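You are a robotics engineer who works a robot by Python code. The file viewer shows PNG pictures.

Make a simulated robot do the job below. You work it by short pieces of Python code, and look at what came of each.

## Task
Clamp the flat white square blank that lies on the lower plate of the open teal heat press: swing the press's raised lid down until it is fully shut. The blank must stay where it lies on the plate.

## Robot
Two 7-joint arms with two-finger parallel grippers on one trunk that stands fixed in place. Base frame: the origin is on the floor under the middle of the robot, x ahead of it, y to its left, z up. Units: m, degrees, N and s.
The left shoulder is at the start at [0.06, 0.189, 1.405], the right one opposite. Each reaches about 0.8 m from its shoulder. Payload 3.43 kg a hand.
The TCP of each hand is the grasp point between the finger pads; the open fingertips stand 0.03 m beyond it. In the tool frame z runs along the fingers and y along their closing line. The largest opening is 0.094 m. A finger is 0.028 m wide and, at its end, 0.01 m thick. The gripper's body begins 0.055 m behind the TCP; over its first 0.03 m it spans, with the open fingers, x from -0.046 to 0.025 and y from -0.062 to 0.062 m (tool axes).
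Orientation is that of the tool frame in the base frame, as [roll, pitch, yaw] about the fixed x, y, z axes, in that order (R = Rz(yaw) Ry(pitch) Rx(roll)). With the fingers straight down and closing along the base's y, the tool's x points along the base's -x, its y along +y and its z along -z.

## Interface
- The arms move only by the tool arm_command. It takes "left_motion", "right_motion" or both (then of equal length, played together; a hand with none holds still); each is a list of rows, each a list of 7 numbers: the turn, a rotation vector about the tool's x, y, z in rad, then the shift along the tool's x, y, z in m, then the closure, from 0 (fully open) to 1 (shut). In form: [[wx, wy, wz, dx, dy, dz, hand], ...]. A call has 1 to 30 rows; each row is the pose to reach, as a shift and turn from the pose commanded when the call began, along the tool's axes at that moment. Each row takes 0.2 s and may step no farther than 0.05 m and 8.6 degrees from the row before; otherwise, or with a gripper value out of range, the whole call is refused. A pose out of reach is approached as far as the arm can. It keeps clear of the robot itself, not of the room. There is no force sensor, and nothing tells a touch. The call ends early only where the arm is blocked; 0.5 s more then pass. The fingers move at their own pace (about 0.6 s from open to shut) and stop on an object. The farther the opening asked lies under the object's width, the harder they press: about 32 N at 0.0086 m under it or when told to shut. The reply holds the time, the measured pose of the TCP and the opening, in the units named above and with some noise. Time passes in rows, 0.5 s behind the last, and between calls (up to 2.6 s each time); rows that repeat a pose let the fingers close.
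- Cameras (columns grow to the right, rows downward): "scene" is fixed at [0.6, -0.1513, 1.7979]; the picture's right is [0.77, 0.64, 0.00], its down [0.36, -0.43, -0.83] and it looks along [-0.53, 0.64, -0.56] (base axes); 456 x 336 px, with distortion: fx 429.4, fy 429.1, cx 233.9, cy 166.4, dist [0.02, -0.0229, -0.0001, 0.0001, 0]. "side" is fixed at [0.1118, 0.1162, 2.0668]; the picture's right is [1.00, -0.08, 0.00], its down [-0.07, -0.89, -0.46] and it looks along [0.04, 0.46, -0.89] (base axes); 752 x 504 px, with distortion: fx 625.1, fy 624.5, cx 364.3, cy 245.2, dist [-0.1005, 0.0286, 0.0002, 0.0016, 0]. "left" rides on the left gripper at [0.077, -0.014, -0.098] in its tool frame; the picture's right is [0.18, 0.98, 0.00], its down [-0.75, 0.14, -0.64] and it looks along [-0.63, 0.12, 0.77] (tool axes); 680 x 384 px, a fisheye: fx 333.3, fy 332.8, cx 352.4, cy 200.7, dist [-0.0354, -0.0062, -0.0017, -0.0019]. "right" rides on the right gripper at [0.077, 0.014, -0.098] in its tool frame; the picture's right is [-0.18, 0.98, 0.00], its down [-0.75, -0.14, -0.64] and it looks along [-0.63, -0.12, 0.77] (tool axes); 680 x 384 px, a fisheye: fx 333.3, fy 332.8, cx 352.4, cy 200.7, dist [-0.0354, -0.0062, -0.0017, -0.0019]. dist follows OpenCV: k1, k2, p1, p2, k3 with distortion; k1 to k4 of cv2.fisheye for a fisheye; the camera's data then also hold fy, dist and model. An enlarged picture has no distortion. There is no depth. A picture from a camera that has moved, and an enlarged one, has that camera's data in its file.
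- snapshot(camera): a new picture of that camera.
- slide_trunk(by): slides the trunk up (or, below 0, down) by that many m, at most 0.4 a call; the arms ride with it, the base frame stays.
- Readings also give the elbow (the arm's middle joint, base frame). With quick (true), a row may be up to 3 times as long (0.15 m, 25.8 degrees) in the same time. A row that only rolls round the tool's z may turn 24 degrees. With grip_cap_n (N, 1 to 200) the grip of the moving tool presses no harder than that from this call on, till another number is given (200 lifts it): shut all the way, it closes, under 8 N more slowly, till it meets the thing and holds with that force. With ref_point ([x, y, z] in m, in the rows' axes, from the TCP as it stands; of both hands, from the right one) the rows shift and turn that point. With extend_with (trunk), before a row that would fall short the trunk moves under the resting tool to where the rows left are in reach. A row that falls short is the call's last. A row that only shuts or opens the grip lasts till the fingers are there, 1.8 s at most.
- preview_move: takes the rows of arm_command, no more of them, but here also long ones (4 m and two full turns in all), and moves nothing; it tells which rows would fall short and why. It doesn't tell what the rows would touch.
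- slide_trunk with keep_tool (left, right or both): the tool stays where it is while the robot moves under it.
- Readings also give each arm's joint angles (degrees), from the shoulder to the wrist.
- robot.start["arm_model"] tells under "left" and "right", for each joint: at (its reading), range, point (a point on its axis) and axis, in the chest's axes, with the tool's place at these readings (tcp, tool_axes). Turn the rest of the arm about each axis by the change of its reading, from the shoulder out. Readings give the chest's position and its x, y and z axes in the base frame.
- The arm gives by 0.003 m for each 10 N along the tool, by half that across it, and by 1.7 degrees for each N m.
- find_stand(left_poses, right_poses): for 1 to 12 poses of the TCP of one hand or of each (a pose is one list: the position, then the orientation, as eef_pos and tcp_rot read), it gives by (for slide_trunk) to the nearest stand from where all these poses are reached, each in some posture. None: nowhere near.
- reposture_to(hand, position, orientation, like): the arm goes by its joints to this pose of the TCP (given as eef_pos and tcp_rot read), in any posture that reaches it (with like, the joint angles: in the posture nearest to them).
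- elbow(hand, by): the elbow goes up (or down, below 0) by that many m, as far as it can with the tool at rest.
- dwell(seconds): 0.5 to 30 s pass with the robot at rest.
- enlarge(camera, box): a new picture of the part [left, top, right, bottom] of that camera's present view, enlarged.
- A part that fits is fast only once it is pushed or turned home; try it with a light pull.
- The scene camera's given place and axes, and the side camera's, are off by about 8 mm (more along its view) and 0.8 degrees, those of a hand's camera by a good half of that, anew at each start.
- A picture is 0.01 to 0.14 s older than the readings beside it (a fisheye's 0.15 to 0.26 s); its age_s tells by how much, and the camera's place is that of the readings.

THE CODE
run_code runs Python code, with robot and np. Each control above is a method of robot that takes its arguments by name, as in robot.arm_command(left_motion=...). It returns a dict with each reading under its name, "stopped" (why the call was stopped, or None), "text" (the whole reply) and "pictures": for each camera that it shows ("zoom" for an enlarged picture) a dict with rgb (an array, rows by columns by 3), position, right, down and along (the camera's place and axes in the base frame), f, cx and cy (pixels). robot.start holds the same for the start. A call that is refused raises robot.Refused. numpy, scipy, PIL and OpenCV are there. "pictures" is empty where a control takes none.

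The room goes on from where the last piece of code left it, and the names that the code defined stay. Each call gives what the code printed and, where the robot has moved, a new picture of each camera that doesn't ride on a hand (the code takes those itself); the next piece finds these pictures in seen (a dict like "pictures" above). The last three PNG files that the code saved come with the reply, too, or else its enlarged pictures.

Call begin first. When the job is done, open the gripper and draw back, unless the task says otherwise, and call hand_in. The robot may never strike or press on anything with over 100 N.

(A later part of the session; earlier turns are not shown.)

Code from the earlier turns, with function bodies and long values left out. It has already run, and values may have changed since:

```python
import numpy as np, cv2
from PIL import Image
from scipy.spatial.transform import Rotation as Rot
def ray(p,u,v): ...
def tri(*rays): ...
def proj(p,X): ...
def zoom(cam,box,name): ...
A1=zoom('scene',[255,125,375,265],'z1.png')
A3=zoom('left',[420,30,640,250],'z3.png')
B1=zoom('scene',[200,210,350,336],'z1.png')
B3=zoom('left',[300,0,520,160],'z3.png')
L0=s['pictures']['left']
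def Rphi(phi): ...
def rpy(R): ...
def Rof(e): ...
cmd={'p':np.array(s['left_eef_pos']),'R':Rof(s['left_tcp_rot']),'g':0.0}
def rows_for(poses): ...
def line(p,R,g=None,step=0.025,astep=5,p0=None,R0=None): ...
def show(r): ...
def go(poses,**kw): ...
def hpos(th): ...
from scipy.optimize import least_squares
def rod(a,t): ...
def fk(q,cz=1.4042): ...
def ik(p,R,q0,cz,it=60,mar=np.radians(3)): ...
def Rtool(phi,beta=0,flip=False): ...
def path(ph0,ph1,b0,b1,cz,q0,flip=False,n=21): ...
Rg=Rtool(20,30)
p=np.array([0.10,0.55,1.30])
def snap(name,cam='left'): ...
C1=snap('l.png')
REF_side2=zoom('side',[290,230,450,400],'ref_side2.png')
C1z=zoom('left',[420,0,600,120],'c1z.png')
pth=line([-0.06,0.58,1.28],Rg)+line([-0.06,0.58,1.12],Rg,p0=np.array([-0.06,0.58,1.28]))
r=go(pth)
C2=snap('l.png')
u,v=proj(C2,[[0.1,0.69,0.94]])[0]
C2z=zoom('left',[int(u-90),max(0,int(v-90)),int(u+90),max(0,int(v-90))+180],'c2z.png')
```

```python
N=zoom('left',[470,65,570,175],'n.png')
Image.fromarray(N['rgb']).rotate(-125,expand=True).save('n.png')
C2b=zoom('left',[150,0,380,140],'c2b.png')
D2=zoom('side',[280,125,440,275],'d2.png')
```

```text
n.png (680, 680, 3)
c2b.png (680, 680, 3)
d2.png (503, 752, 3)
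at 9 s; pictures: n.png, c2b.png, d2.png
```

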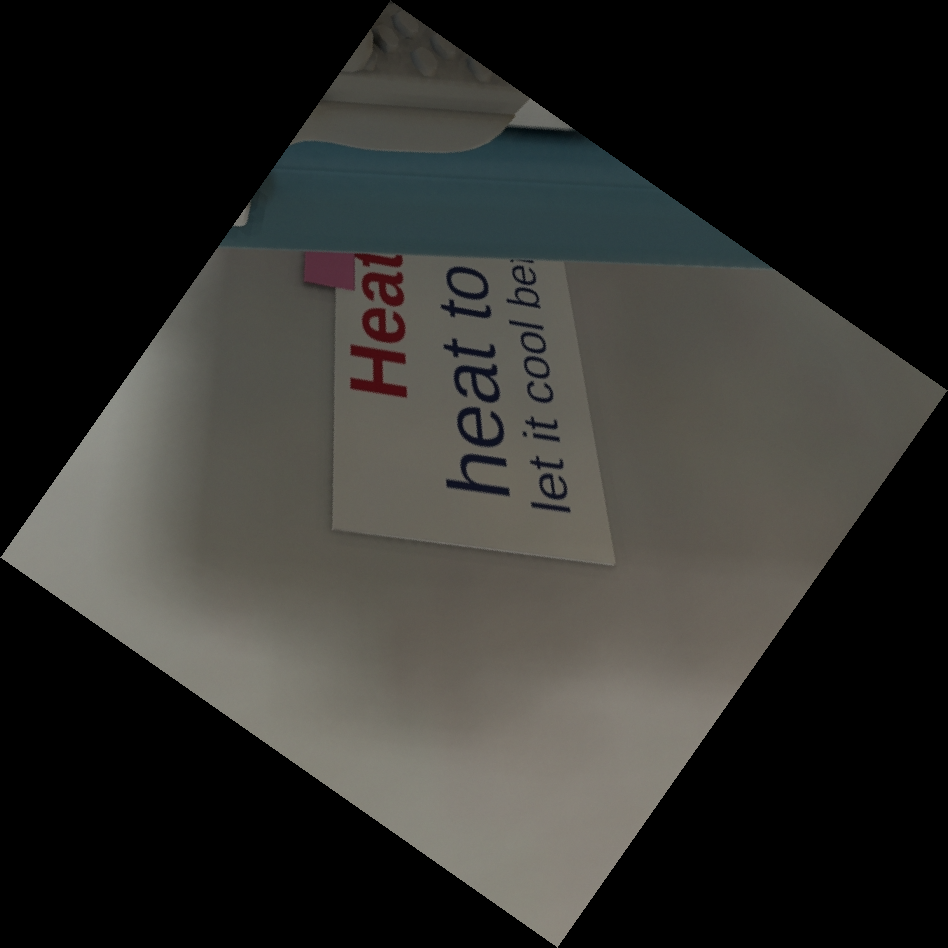

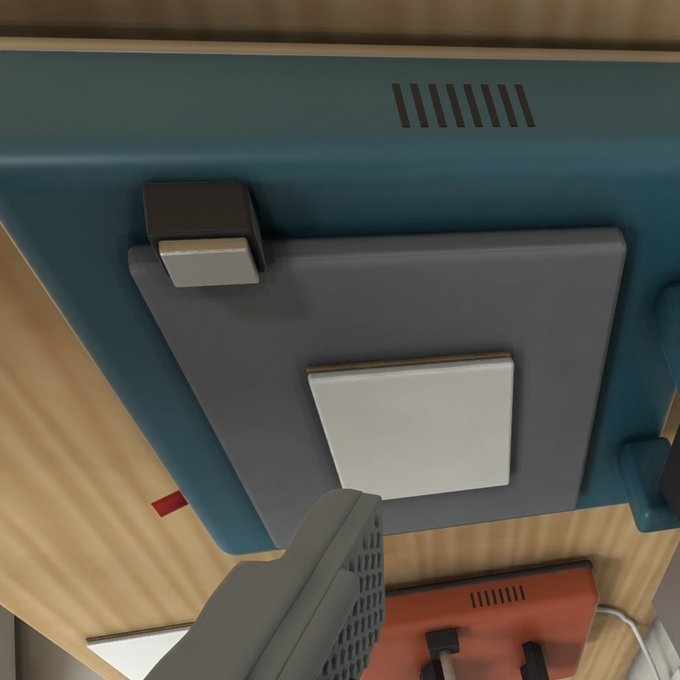

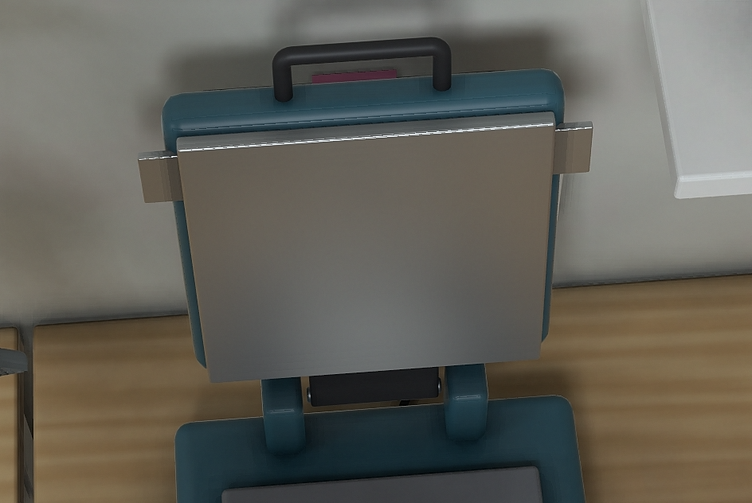

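```python
O={'hL':[('s',A1,220,34),('l',A3,390,459),('d',D2,283,57),('l',C1z,430,290)],
'hR':[('s',A1,282,57),('l',A3,300,551),('d',D2,440,46),('l',C1z,247,478)],
'fL':[('s',A1,215,52),('l',A3,355,436),('d',D2,283,95),('l',C1z,383,231)],
'fR':[('s',A1,278,78),('l',A3,271,532),('d',D2,442,85),('l',C1z,212,435)],
'pTL':[('s',A1,161,50),('l',A3,385,337),('d',D2,177,151)],
'pTR':[('s',A1,313,111),('d',D2,554,124),('l',C1z,91,517)],
'pBL':[('s',A1,134,190),('l',A3,183,245),('d',D2,210,382),('l',C2z,421,287)],
'pBR':[('s',A1,273,260),('d',D2,539,359),('l',C2z,283,595)],
'bBL':[('s',B1,217,92),('d',REF_side2,288,176),('l',B3,385,317),('l',C2b,513,360),('l',C2z,86,250)],
'bBR':[('s',B1,289,133),('d',REF_side2,425,166),('l',B3,337,457),('l',C2b,509,484),('l',C2z,80,426)],
'bFR':[('s',B1,236,187),('d',REF_side2,438,295),('l',B3,209,434)],
'bFL':[('s',B1,164,140),('d',REF_side2,297,305),('l',B3,243,287),('l',C2b,308,376)],
'lBL':[('s',B1,207,53),('l',B3,489,239),('d',REF_side2,211,121),('l',C2b,625,243)],
'lBR':[('s',B1,354,138),('l',B3,376,524),('d',REF_side2,489,100),('l',C2b,577,510)],
'lFL':[('s',B1,95,151),('l',B3,178,171),('l',C2b,129,265)],
'lFR':[('s',B1,250,257),('l',B3,126,483),('d',REF_side2,522,368)],
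'cL':[('s',B1,104,116),('l',B3,241,160),('l',C2b,210,269)],
'cR':[('s',B1,281,228),('l',B3,163,517),('d',REF_side2,539,311)],
'pinL':[('l',B3,531,370),('d',D2,308,397),('s',B1,272,38)],
'pinR':[('d',D2,440,387),('s',B1,334,66)],
}
# hand-camera correction is kept in the tool frame
camR_tool=np.array([[0.184,0.983,0.0],[-0.7533,0.141,-0.6424],[-0.6314,0.1181,0.7664]]).T
POSE={}
def toolR_of(p):
    for key,R in POSE.items():
        if np.linalg.norm(np.array(key)-p['position'])<0.004:return R
    raise KeyError(p['position'])
def reg(p): POSE[tuple(p['position'])]=np.array([p['right'],p['down'],p['along']]).T@np.linalg.inv(camR_tool)
for p in(L0,C1,C2):reg(p)
def corr(c,p,x):
    i='sdl'.index(c)*6;t=x[i:i+3];w=x[i+3:i+6]
    if c=='l':
        Rt=toolR_of(p);t=Rt@t;w=Rt@w
    Rw=Rot.from_rotvec(w).as_matrix();q=dict(p);q['position']=p['position']+t
    for k in('right','down','along'):q[k]=Rw@p[k]
    return q
def BA(O):
    names=list(O);X0=np.array([tri(*[ray(*a[1:]) for a in O[k]])[0] for k in names])
    sig=np.r_[[.006]*3,[.009]*3,[.006]*3,[.009]*3,[.003]*3,[.005]*3]
    rays={k:[ray(*a[1:]) for a in O[k]] for k in names}
    Rts={k:[toolR_of(a[1]) if a[0]=='l' else np.eye(3) for a in O[k]] for k in names}
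    def res(x):
        out=[x[:18]/sig]
        for j,k in enumerate(names):
            X=x[18+3*j:21+3*j]
            for a,(o,d),Rt in zip(O[k],rays[k],Rts[k]):
                i='sdl'.index(a[0])*6;o2=o+Rt@x[i:i+3];d2=d+np.cross(Rt@x[i+3:i+6],d)
                out.append(np.cross(X-o2,d2)/0.001)
        return np.concatenate(out)
    sol=least_squares(res,np.r_[np.zeros(18),X0.ravel()],loss='soft_l1',f_scale=2)
    rr=res(sol.x)[18:].reshape(-1,3);n=0;X={}
    for j,k in enumerate(names):
        X[k]=sol.x[18+3*j:21+3*j];print(k,X[k],np.linalg.norm(rr[n:n+len(O[k])],axis=1).round(1));n+=len(O[k])
    print(sol.x[:18].reshape(3,6));return sol.x[:18],X
cx,X=BA(O)
```

```text
hL [0.1039 0.7697 1.1889] [1.1 0.2 0.6 0.7]
hR [0.1847 0.7695 1.1893] [0.4 1.8 1.2 1. ]
fL [0.1027 0.7635 1.1654] [0.5 0.5 0.5 0.3]
fR [0.1865 0.7633 1.1654] [0.1 0.2 0.5 0.5]
pTL [0.0449 0.7386 1.157 ] [0.5 0.8 0.4]
pTR [0.2439 0.7381 1.159 ] [0.7 0.6 0.2]
pBL [0.0453 0.7018 0.9645] [0.6 0.7 0.5 1. ]
pBR [0.2441 0.7024 0.9638] [2.1 1.2 0.6]
bBL [0.0961 0.6166 0.8922] [0.7 0.4 0.5 0.2 0.6]
bBR [0.1913 0.6163 0.8934] [0.8 0.9 0.3 0.4 0.4]
bFR [0.1914 0.5211 0.8939] [1.  0.3 0.7]
bFL [0.0961 0.5218 0.8932] [0.7 0.6 0.7 0.7]
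lBL [0.0442 0.6669 0.8839] [1.  1.  0.4 0.4]
lBR [0.2425 0.6676 0.8824] [1.2 1.2 1.  0.7]
lFL [0.045  0.4696 0.8838] [0.4 1.3 0.8]
lFR [0.2445 0.4705 0.8789] [0.6 0.9 1. ]
cL [0.0314 0.5011 0.9032] [0.9 0.6 0.8]
cR [0.2569 0.5016 0.9017] [0.  0.3 0.3]
pinL [0.1034 0.7131 0.9132] [2.3 1.  1.8]
pinR [0.1851 0.7102 0.9201] [0.4 0.4]
[[ 0.0022 -0.0006 -0.0011 -0.0009 -0.008   0.0091]
 [-0.0014 -0.001   0.0058 -0.0043  0.0043  0.0019]
 [-0.0003  0.0006  0.0007  0.001  -0.0024  0.0009]]
at 9 s; pictures: none, as the robot has not moved
```

```python
H=np.array([0.144,0.713,0.915]);bar0=np.array([0.144,0.770,1.190])
rad=np.linalg.norm(bar0-H);th0=np.degrees(np.arctan2(bar0[2]-H[2],H[1]-bar0[1]));print(rad,th0)
def gw(w):return 1-w/0.094
def gpose(bar,phi,dc,g,beta=30):
    R=Rtool(phi,beta);n=Rphi(phi)[:,2]
    F=np.array(bar)+dc*n+[0.005,0,0]
    return F-0.03*R[:,2],R,g
pre=gpose(bar0,15,-0.045,gw(0.028));print(pre[0])
a=np.array([-0.06,0.58,1.27]);b=np.array([0.09,0.66,1.28])
pth=line(a,Rg,g=gw(0.028))+line(b,Rg,g=gw(0.028),p0=a)+line(pre[0],pre[1],g=pre[2],p0=b,step=0.015)
print(len(pth),robot.preview_move(left_motion=rows_for(pth))['text'])
r=go(pth);robot.dwell(seconds=0.5)
C3=snap('l.png');reg(C3)
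C3z=zoom('left',[280,20,460,200],'c3z.png')
Z=zoom('scene',[255,80,375,190],'z1.png')
```

```text
0.28084515306481606 101.71003616246392
[0.134  0.7516 1.2586]
20 every row is in reach
stopped: None | t 14.1 pos [0.1343, 0.7536, 1.2586] rot [163.1, 28.8, 171.6] w 0.0284 
  q [93.2, 52.7, -5.0, 73.5, -140.3, -53.0, 59.9] elbow [0.0442, 0.4566, 1.5428] chest [-0.0003, 0.0023, 1.3649]
  meas-cmd [0.0003 0.002  0.    ] rot err [-0.24  0.12 -0.04]
c3z.png (680, 680, 3)
z1.png (334, 456, 3)
at 15 s; pictures: scene, side, l.png, c3z.png, z1.png
```

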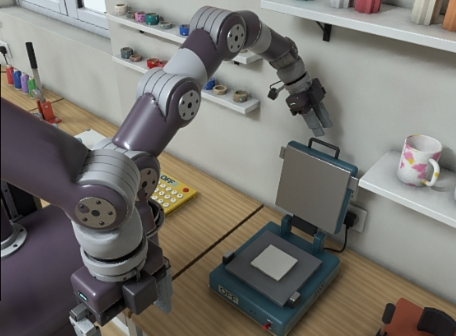

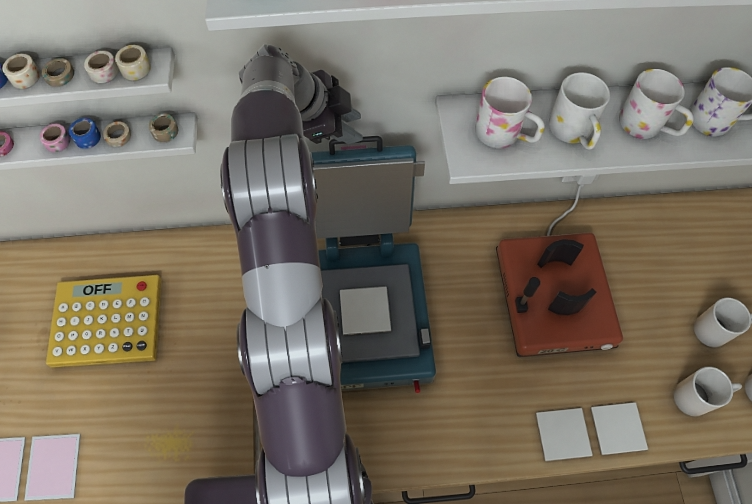

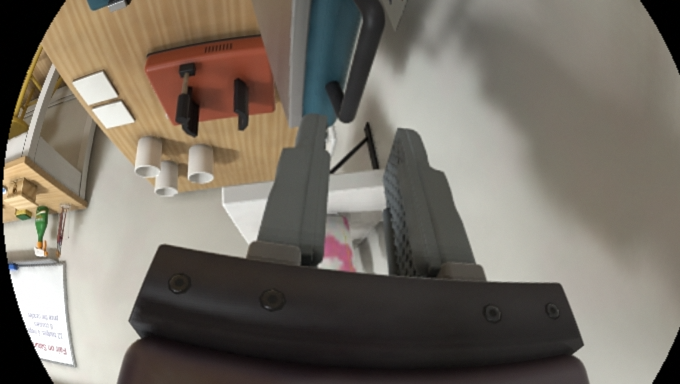

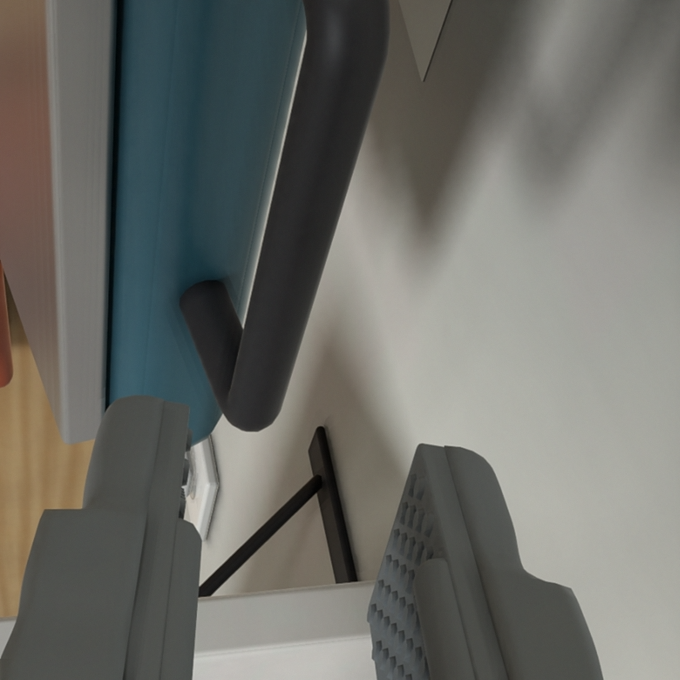

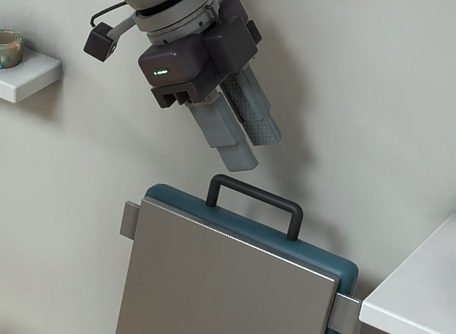

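```python
def overlay(p,c,name,r):
    q=corr(c,p,cx);im=p['rgb'].copy()
    tp=np.array(r['left_eef_pos']);R=Rof(r['left_tcp_rot']);w=r['left_grip_width']
    def dots(P,col):
        for u,v in proj(q,np.array(P)): cv2.circle(im,(int(round(u)),int(round(v))),2,col,-1)
    dots([tp+R@[sx*0.014,sy*w/2,0.03] for sx in(-1,1) for sy in(-1,1)],(255,0,0))
    dots([barnow+[d,0,0] for d in np.linspace(-0.04,0.04,9)],(0,255,0))
    Image.fromarray(im).save(name)
barnow=bar0
r=robot.dwell(seconds=0.5)
overlay(C3z,'l','o1.png',r);overlay(Z,'s','o2.png',r)
Image.open('o2.png').resize((912,668),Image.LANCZOS).save('o2.png')
```

```text
at 15 s; pictures: scene, side, o1.png, o2.png
```

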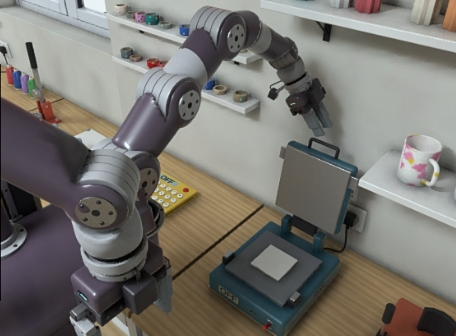

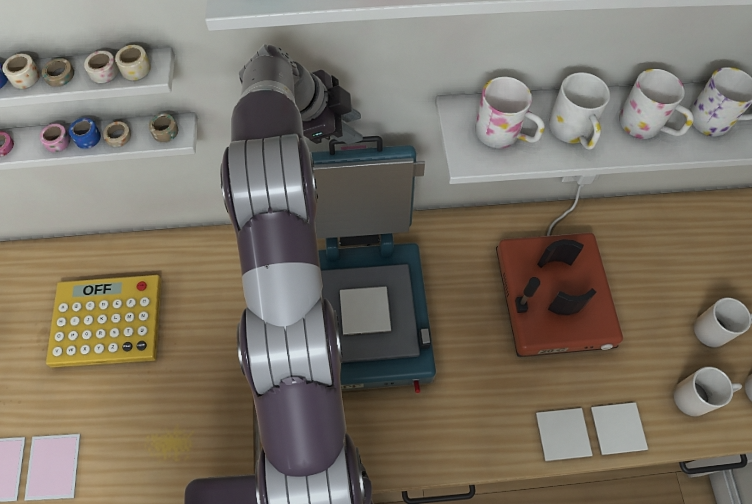

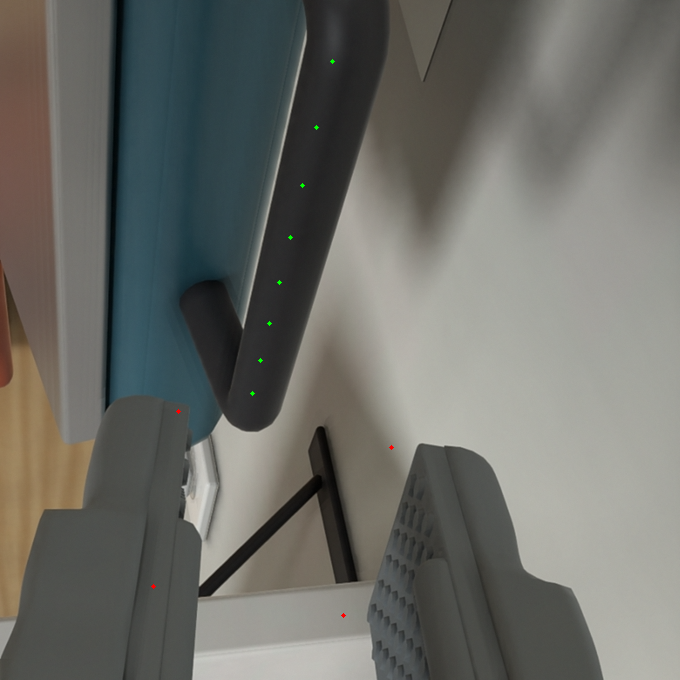

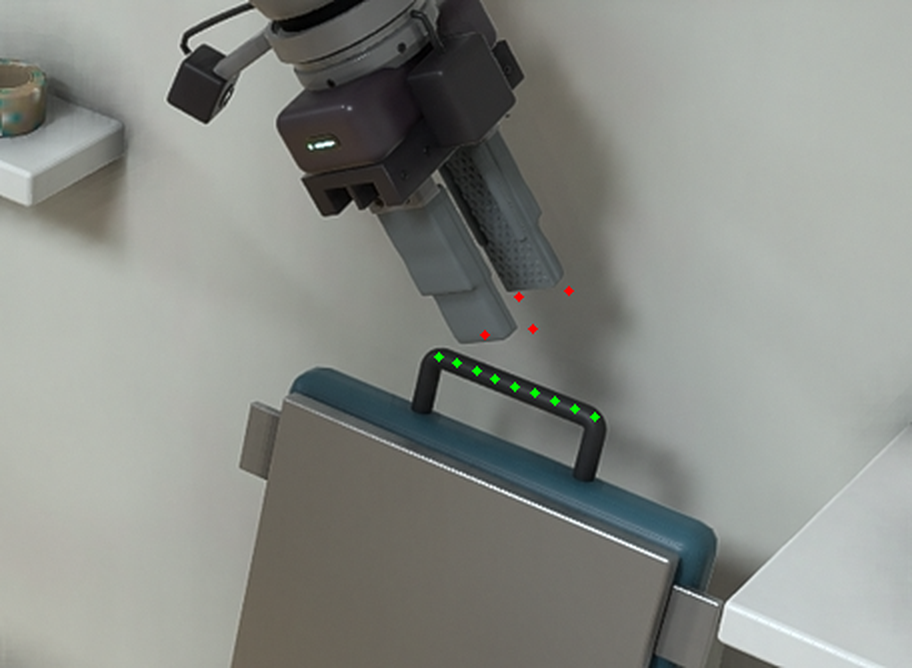

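```python
off=-0.003*Rphi(15)[:,1]
p,R,g=gpose(bar0+off,15,-0.003,gw(0.026))
r=go(line(p,R,g,step=0.007));r=robot.dwell(seconds=0.5);show(r)
C4=snap('l.png');reg(C4)
C4z=zoom('left',[280,40,460,220],'c4z.png')
Z=zoom('scene',[285,105,365,175],'z1.png')
overlay(C4z,'l','c4z.png',r)
```

```text
stopped: None | t 17.0 pos [0.135, 0.7606, 1.218] rot [163.1, 28.8, 171.5] w 0.0265 
  q [93.0, 57.1, -3.5, 71.2, -138.5, -50.3, 57.1] elbow [0.0431, 0.4688, 1.5191] chest [-0.0003, 0.0022, 1.3649]
  meas-cmd [0.001  0.001  0.0008] rot err [-0.24  0.12 -0.14]
stopped: None | t 17.5 pos [0.1349, 0.7607, 1.2178] rot [163.1, 28.8, 171.5] w 0.0265 
  q [93.0, 57.1, -3.5, 71.2, -138.5, -50.2, 57.1] elbow [0.0431, 0.4688, 1.5191] chest [-0.0003, 0.0022, 1.3649]
  meas-cmd [0.0009 0.0011 0.0006] rot err [-0.24  0.12 -0.14]
c4z.png (680, 680, 3)
z1.png (334, 456, 3)
at 17 s; pictures: scene, side, l.png, z1.png, c4z.png
```

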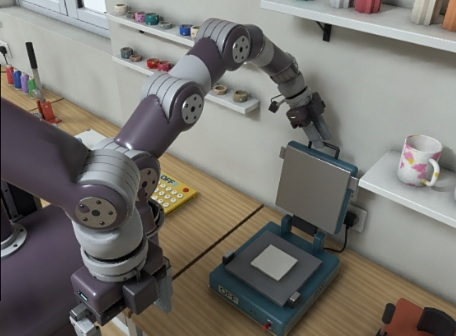

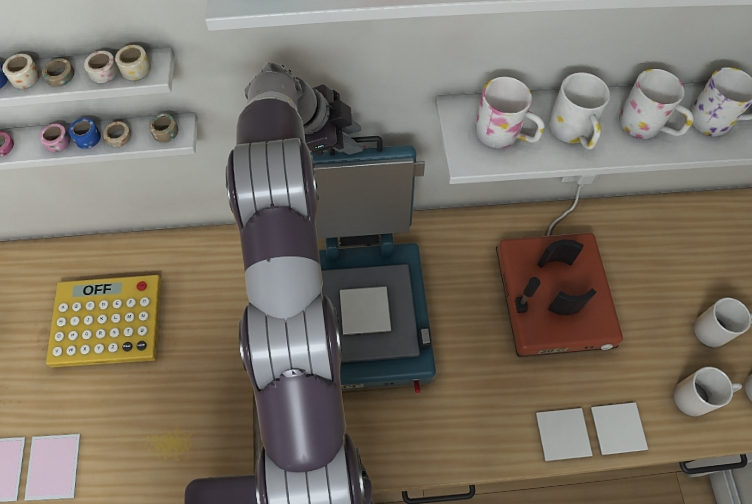

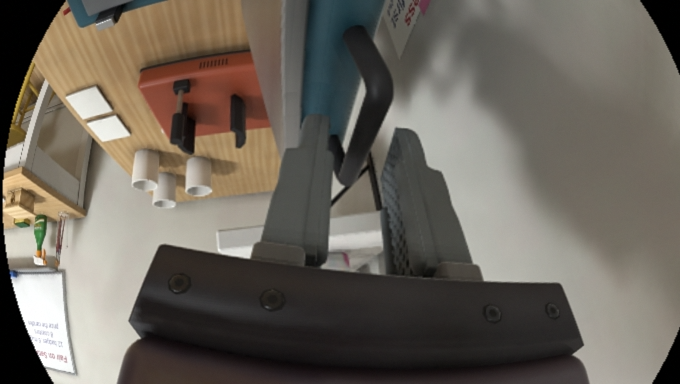

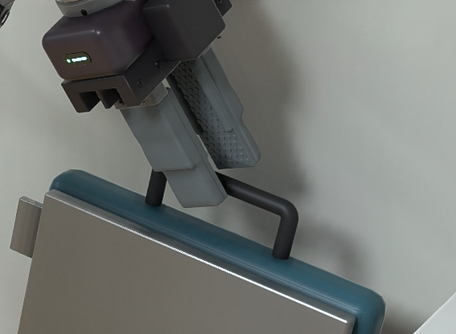

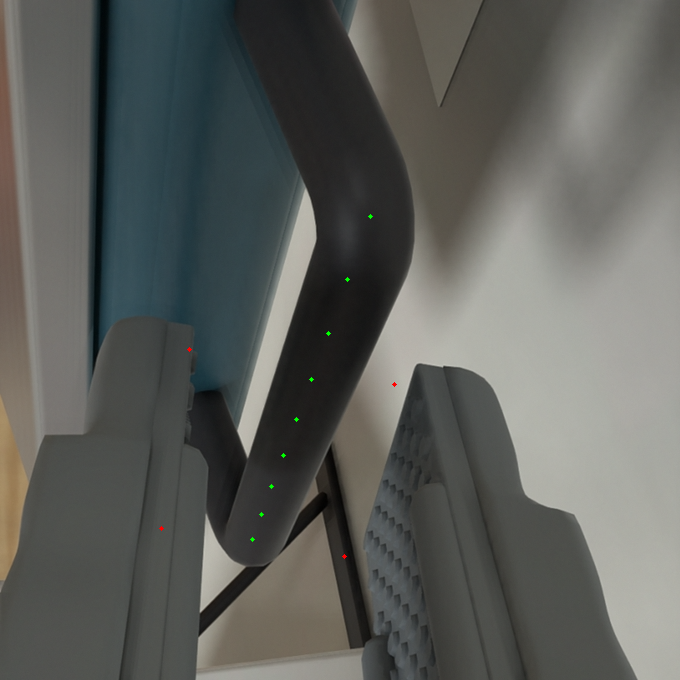

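```python
r=go([(cmd['p'],cmd['R'],gw(0.019))]*2,grip_cap_n=20)
p,R,g=gpose(bar0+off,15,0.009,gw(0.019))
r=go(line(p,R,g,step=0.004))
Z0=zoom('scene',[285,105,365,175],'z0.png')
r=go([(cmd['p'],cmd['R'],gw(0.006))]*4)
r=robot.dwell(seconds=0.5);show(r)
C5=snap('l.png');reg(C5)
C5z=zoom('left',[280,60,460,240],'c5z.png')
Z=zoom('scene',[285,105,365,175],'z1.png')
overlay(C5z,'l','c5z.png',r)
```

```text
stopped: None | t 18.7 pos [0.1337, 0.7604, 1.2176] rot [163.0, 29.0, 171.7] w 0.0183 
  q [93.2, 57.2, -3.4, 71.1, -138.2, -50.3, 56.7] elbow [0.0427, 0.4691, 1.518] chest [-0.0004, 0.0021, 1.3649]
  meas-cmd [-0.0003  0.0008  0.0004] rot err [-0.18 -0.1   0.11]
stopped: None | t 19.8 pos [0.1327, 0.762, 1.2055] rot [163.0, 29.0, 171.7] w 0.0183 
  q [93.3, 58.8, -3.1, 70.0, -137.8, -49.8, 56.0] elbow [0.0452, 0.4752, 1.5082] chest [-0.0004, 0.0022, 1.3649]
  meas-cmd [-0.0013 -0.0007 -0.0001] rot err [-0.18 -0.1   0.11]
z0.png (334, 456, 3)
stopped: None | t 21.2 pos [0.1332, 0.7636, 1.2063] rot [163.0, 28.9, 171.4] w 0.0097 
  q [93.2, 58.9, -3.2, 69.8, -138.0, -50.0, 56.1] elbow [0.0429, 0.4745, 1.5065] chest [-0.0006, 0.0028, 1.3649]
  meas-cmd [-0.0008  0.0009  0.0007] rot err [-0.17  0.   -0.19]
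stopped: None | t 21.7 pos [0.1332, 0.7636, 1.2063] rot [163.0, 28.9, 171.4] w 0.0097 
  q [93.2, 58.8, -3.2, 69.8, -138.0, -50.0, 56.1] elbow [0.0429, 0.4745, 1.5065] chest [-0.0006, 0.0027, 1.3649]
  meas-cmd [-0.0008  0.0009  0.0007] rot err [-0.17  0.   -0.19]
c5z.png (680, 680, 3)
z1.png (334, 456, 3)
at 22 s; pictures: scene, side, l.png, z1.png, c5z.png
```

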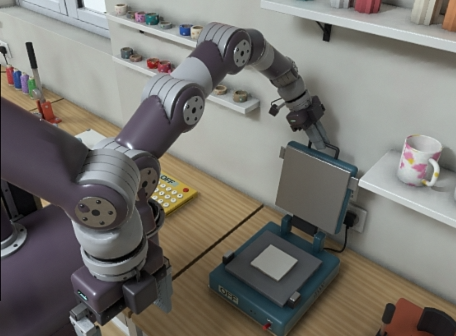

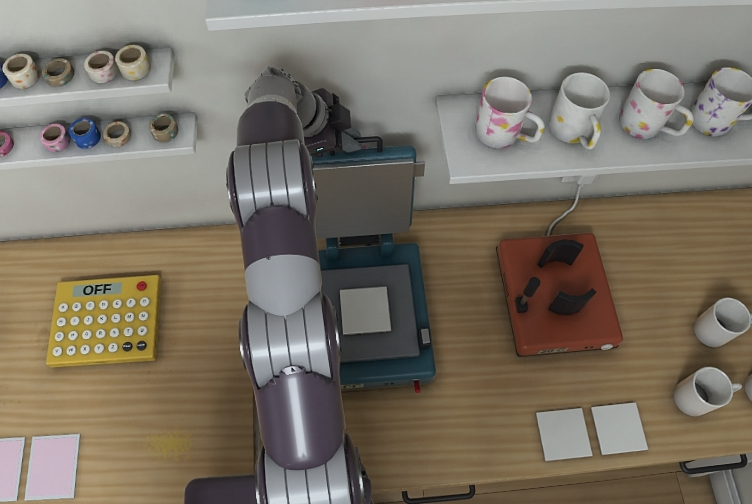

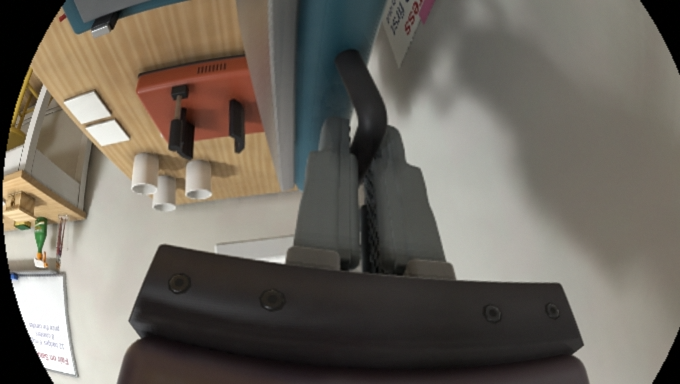

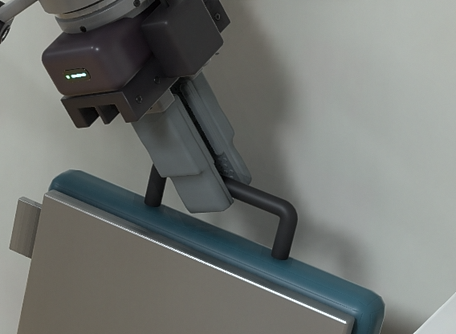

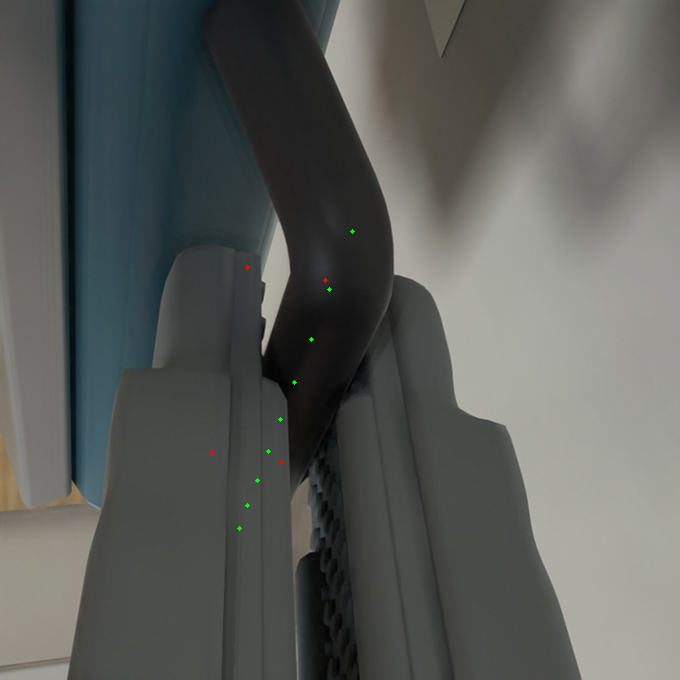

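```python
def phi_of(th): return float(np.interp(th,[1,92,102],[70,15,15]))
def arcpose(th,g=None,dr=0,dc=0.009):
    a=np.radians(th);ph=phi_of(th)
    b=H+(rad+dr)*np.array([0,-np.cos(a),np.sin(a)])-0.003*Rphi(ph)[:,1]
    return gpose(b,ph,dc,cmd['g'] if g is None else g)
print(robot.preview_move(left_motion=rows_for([arcpose(t) for t in np.linspace(th0,-1,26)]))['text'])
r=go([arcpose(t) for t in np.linspace(th0,80,13)[1:]])
r=robot.dwell(seconds=0.5);show(r)
C6=snap('l.png');reg(C6)
C6z=zoom('left',[280,60,460,240],'c6z.png')
Z=zoom('scene',[200,100,380,336],'z1.png')
```

```text
every row is in reach
stopped: None | t 24.6 pos [0.133, 0.6567, 1.2064] rot [154.6, 27.2, 167.7] w 0.0098 
  q [94.0, 33.1, 12.8, 102.2, -108.3, -33.0, 17.1] elbow [0.0453, 0.4137, 1.5851] chest [-0.0007, 0.0028, 1.3649]
  meas-cmd [-0.001   0.0017  0.0002] rot err [0.17 0.34 0.08]
stopped: None | t 25.1 pos [0.133, 0.6566, 1.2064] rot [154.6, 27.2, 167.8] w 0.0097 
  q [94.0, 33.0, 12.8, 102.2, -108.4, -33.0, 17.2] elbow [0.0453, 0.4137, 1.5851] chest [-0.0003, 0.0047, 1.3649]
  meas-cmd [-0.001   0.0016  0.0002] rot err [0.17 0.34 0.18]
c6z.png (680, 680, 3)
z1.png (334, 456, 3)
at 25 s; pictures: scene, side, l.png, c6z.png, z1.png
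```

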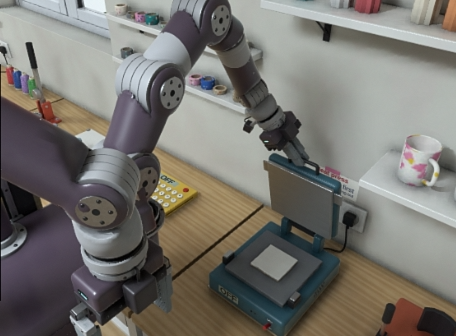

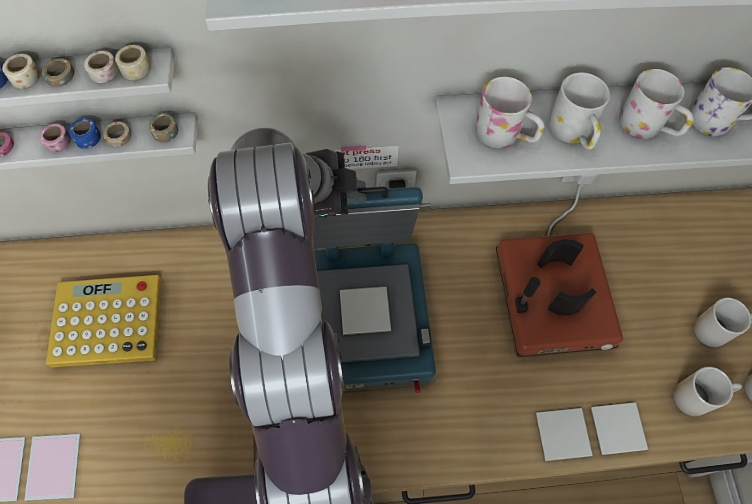

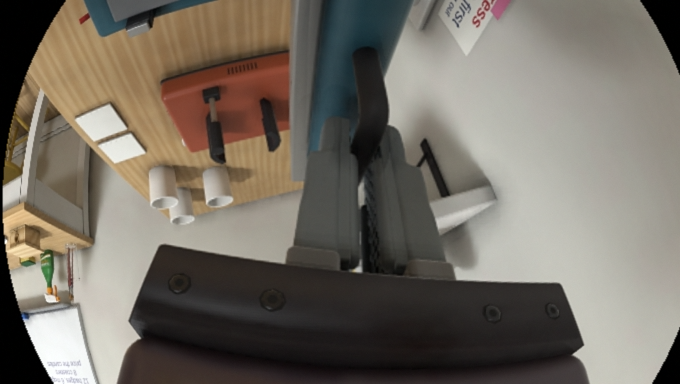

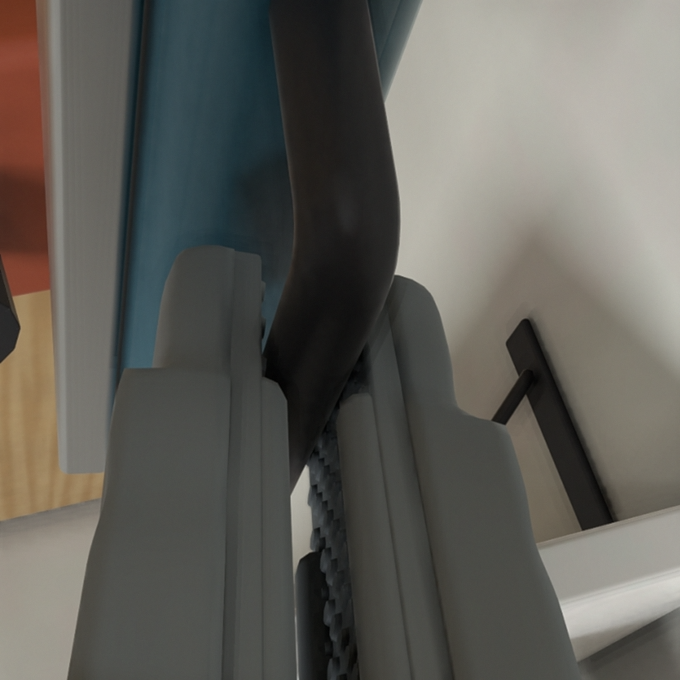

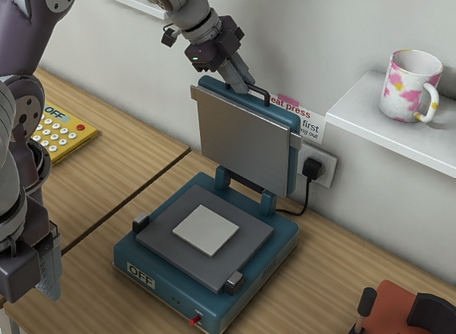

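```python
r=go([arcpose(t) for t in np.linspace(80,45,19)[1:]])
r=robot.dwell(seconds=0.5);show(r)
C7z=zoom('left',[280,60,460,240],'c7z.png')
Z=zoom('scene',[190,140,380,336],'z1.png')
Z2=zoom('side',[290,130,450,240],'z2.png')
```

```text
stopped: None | t 29.1 pos [0.1321, 0.502, 1.1232] rot [132.4, 21.0, 158.6] w 0.0098 
  q [98.5, 19.6, 55.4, 117.8, -41.8, -60.2, -73.6] elbow [0.0278, 0.4026, 1.5242] chest [-0.0018, 0.0022, 1.3663]
  meas-cmd [-0.0019  0.0014 -0.0007] rot err [0.18 0.25 0.27]
stopped: None | t 29.6 pos [0.1321, 0.502, 1.1231] rot [132.4, 21.0, 158.6] w 0.0097 
  q [98.5, 19.6, 55.3, 117.8, -41.8, -60.1, -73.5] elbow [0.0278, 0.4026, 1.5242] chest [-0.0019, 0.0021, 1.3663]
  meas-cmd [-0.0019  0.0014 -0.0008] rot err [0.18 0.25 0.27]
c7z.png (680, 680, 3)
z1.png (334, 456, 3)
z2.png (503, 752, 3)
at 30 s; pictures: scene, side, c7z.png, z1.png, z2.png
```

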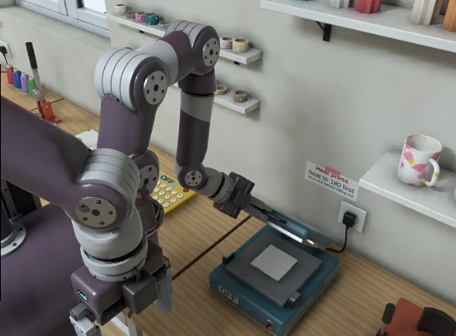

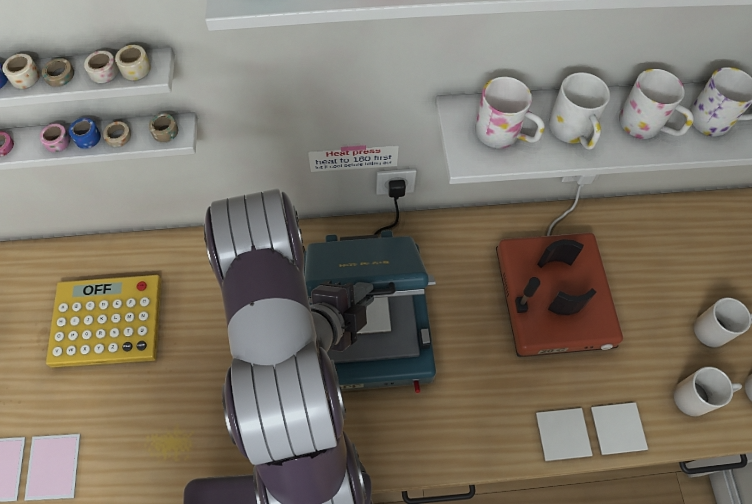

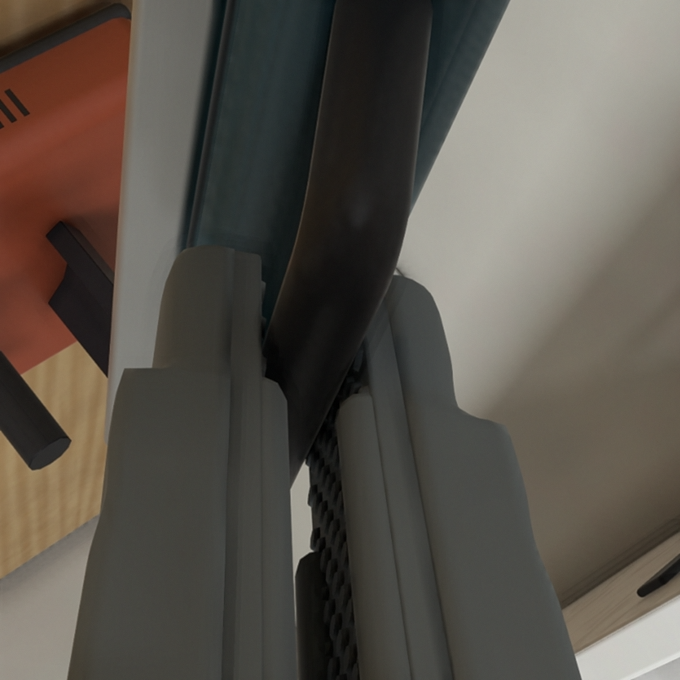

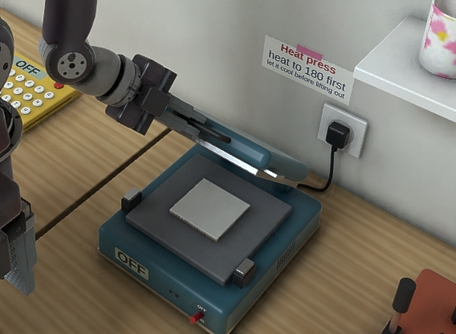

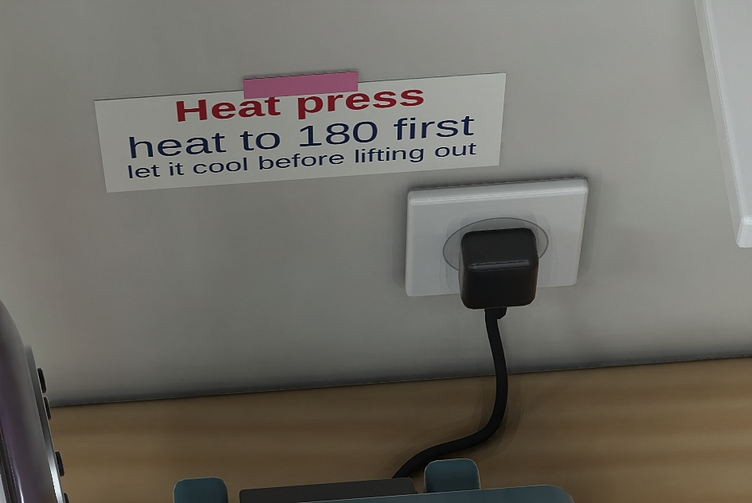

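```python
r=go([arcpose(t) for t in np.linspace(45,12,21)[1:]])
r=robot.dwell(seconds=0.5);show(r)
C8=snap('l.png');reg(C8)
C8z=zoom('left',[280,60,460,240],'c8z.png')
Z=zoom('scene',[180,200,350,336],'z1.png')
```

```text
stopped: None | t 34.0 pos [0.1334, 0.4218, 0.9782] rot [113.5, 13.0, 152.9] w 0.0098 
  q [111.7, 61.8, 78.6, 76.8, -48.6, -91.0, -105.4] elbow [-0.0154, 0.3877, 1.2929] chest [-0.0001, 0.0019, 1.364]
  meas-cmd [-0.0006  0.     -0.0001] rot err [-0.03 -0.03  0.19]
stopped: None | t 34.5 pos [0.1334, 0.4218, 0.9781] rot [113.4, 13.0, 152.9] w 0.0098 
  q [111.8, 61.9, 78.6, 76.8, -48.6, -91.0, -105.4] elbow [-0.0154, 0.3877, 1.2929] chest [-0.0002, 0.002, 1.364]
  meas-cmd [-0.0006  0.     -0.0002] rot err [ 0.06 -0.08  0.21]
c8z.png (680, 680, 3)
z1.png (334, 456, 3)
at 34 s; pictures: scene, side, l.png, c8z.png, z1.png
```

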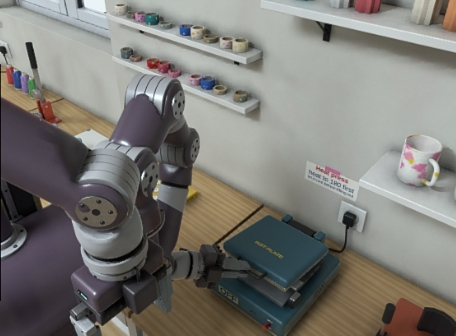

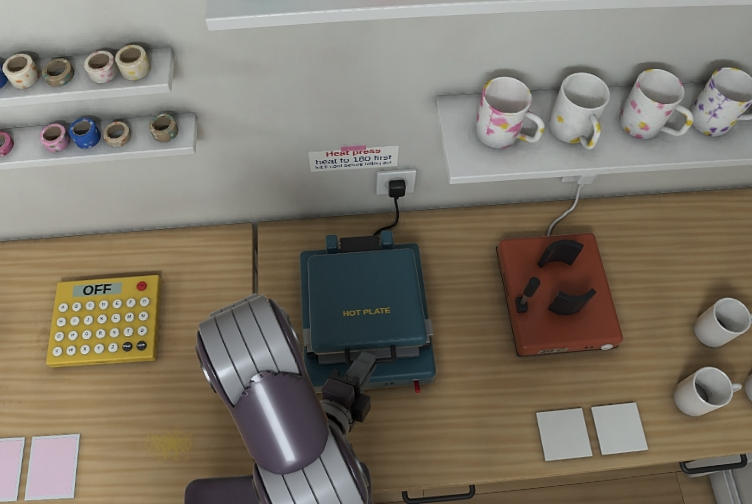

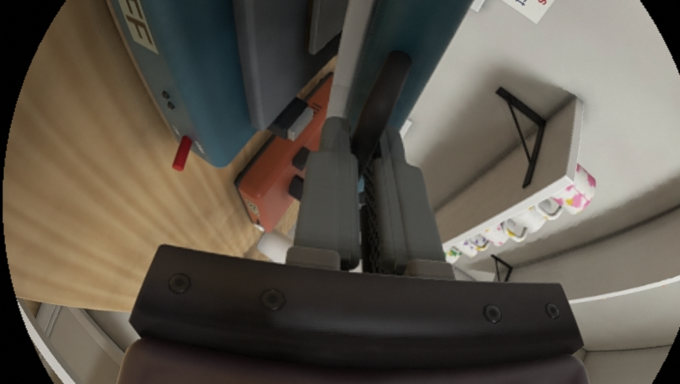

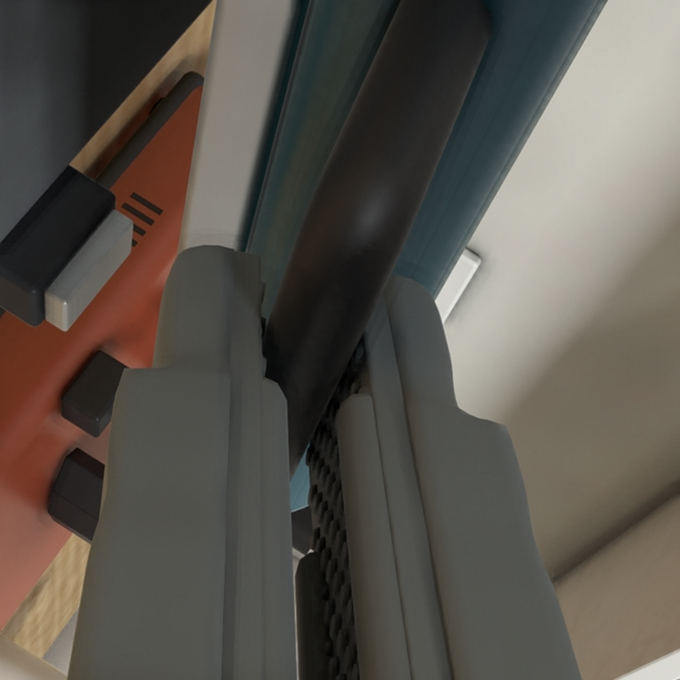

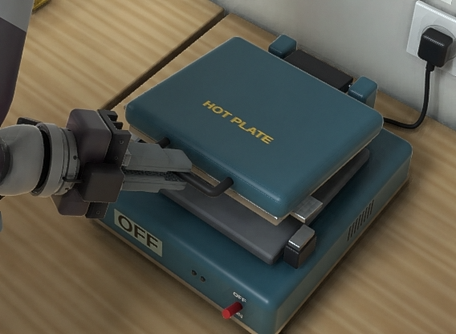

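```python
r=go([arcpose(t) for t in np.linspace(12,5,9)[1:]])
Za=zoom('scene',[255,255,335,325],'z1.png')
for t in (4,3,2):
    r=go([arcpose(t+0.5),arcpose(t)])
C9=snap('l.png');reg(C9)
Z=zoom('scene',[255,255,335,325],'z2.png')
```

```text
stopped: None | t 36.3 pos [0.1332, 0.418, 0.942] rot [109.8, 11.2, 152.1] w 0.0098 
  q [115.7, 74.4, 76.7, 64.7, -52.9, -91.6, -107.9] elbow [-0.0259, 0.369, 1.2529] chest [0.0, 0.004, 1.3633]
  meas-cmd [-0.0008  0.0016 -0.0012] rot err [-0.22 -0.12  0.16]
z1.png (334, 456, 3)
stopped: None | t 37.1 pos [0.1322, 0.4169, 0.9355] rot [109.3, 10.9, 152.1] w 0.0098 
  q [116.0, 76.7, 76.1, 62.7, -53.2, -91.8, -107.9] elbow [-0.0247, 0.3641, 1.2439] chest [0.0, 0.0041, 1.3634]
  meas-cmd [-0.0018  0.0009 -0.0026] rot err [-0.25 -0.09  0.26]
stopped: None | t 37.8 pos [0.1334, 0.4163, 0.9293] rot [109.0, 10.7, 152.1] w 0.0098 
  q [115.5, 78.3, 75.7, 61.3, -52.8, -92.2, -107.8] elbow [-0.0238, 0.3653, 1.2373] chest [-0.0006, 0.0035, 1.3633]
  meas-cmd [-0.0006  0.0007 -0.0037] rot err [-0.5  -0.05  0.31]
stopped: None | t 38.5 pos [0.1326, 0.4166, 0.9275] rot [108.1, 10.3, 151.9] w 0.0098 
  q [116.0, 79.8, 75.2, 59.9, -53.5, -92.4, -108.1] elbow [-0.0234, 0.3605, 1.2321] chest [-0.0004, 0.0033, 1.3635]
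  meas-cmd [-0.0014  0.0012 -0.0005] rot err [-0.13 -0.12  0.28]
z2.png (334, 456, 3)
at 39 s; pictures: scene, side, z1.png, l.png, z2.png
```

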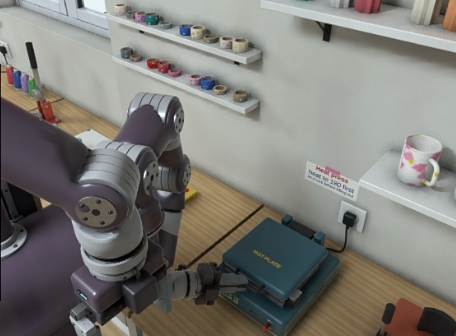

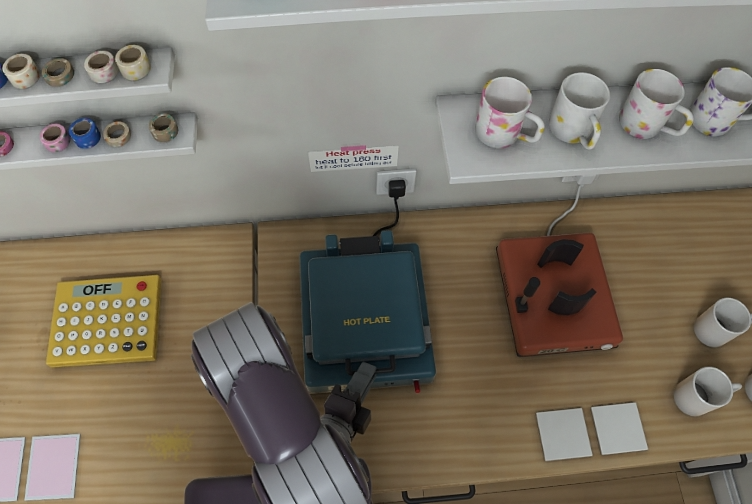

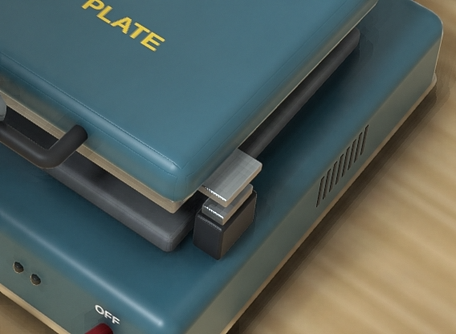

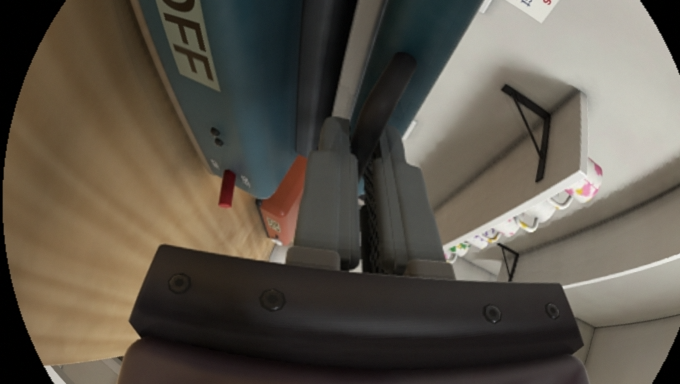

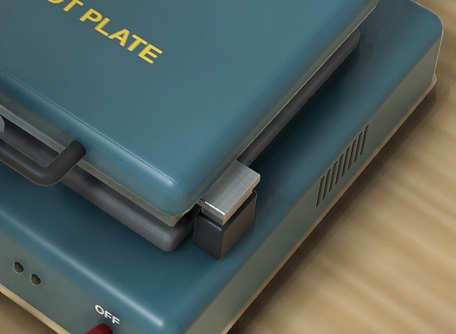

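```python
for t in (1.5,1.0,0.5):
    r=go([arcpose(t),arcpose(t)])
Zp=zoom('scene',[255,255,335,325],'z2.png')
Cp=zoom('left',[260,0,460,200],'cp.png')
```

```text
stopped: None | t 39.0 pos [0.1323, 0.4158, 0.9278] rot [107.6, 9.9, 151.9] w 0.0098 
  q [115.5, 80.6, 75.0, 59.1, -53.1, -93.2, -108.2] elbow [-0.0193, 0.3628, 1.2304] chest [-0.0013, 0.0025, 1.3645]
  meas-cmd [-0.0017  0.0005  0.0024] rot err [0.19 0.   0.36]
stopped: None | t 39.5 pos [0.1337, 0.4159, 0.9281] rot [106.6, 9.6, 151.4] w 0.0098 
  q [116.3, 81.6, 74.6, 58.1, -54.2, -93.3, -108.5] elbow [-0.021, 0.3587, 1.2271] chest [0.0001, 0.0017, 1.3647]
  meas-cmd [-0.0003  0.0007  0.0052] rot err [ 0.89 -0.2   0.03]
stopped: None | t 40.0 pos [0.1336, 0.4159, 0.9278] rot [106.3, 9.5, 151.4] w 0.0098 
  q [116.4, 82.0, 74.4, 57.7, -54.4, -93.4, -108.6] elbow [-0.0231, 0.3588, 1.2273] chest [-0.0001, 0.001, 1.3642]
  meas-cmd [-0.0004  0.0007  0.0074] rot err [ 1.2  -0.26  0.08]
z2.png (334, 456, 3)
cp.png (680, 680, 3)
at 40 s; pictures: scene, side, z2.png, cp.png
```

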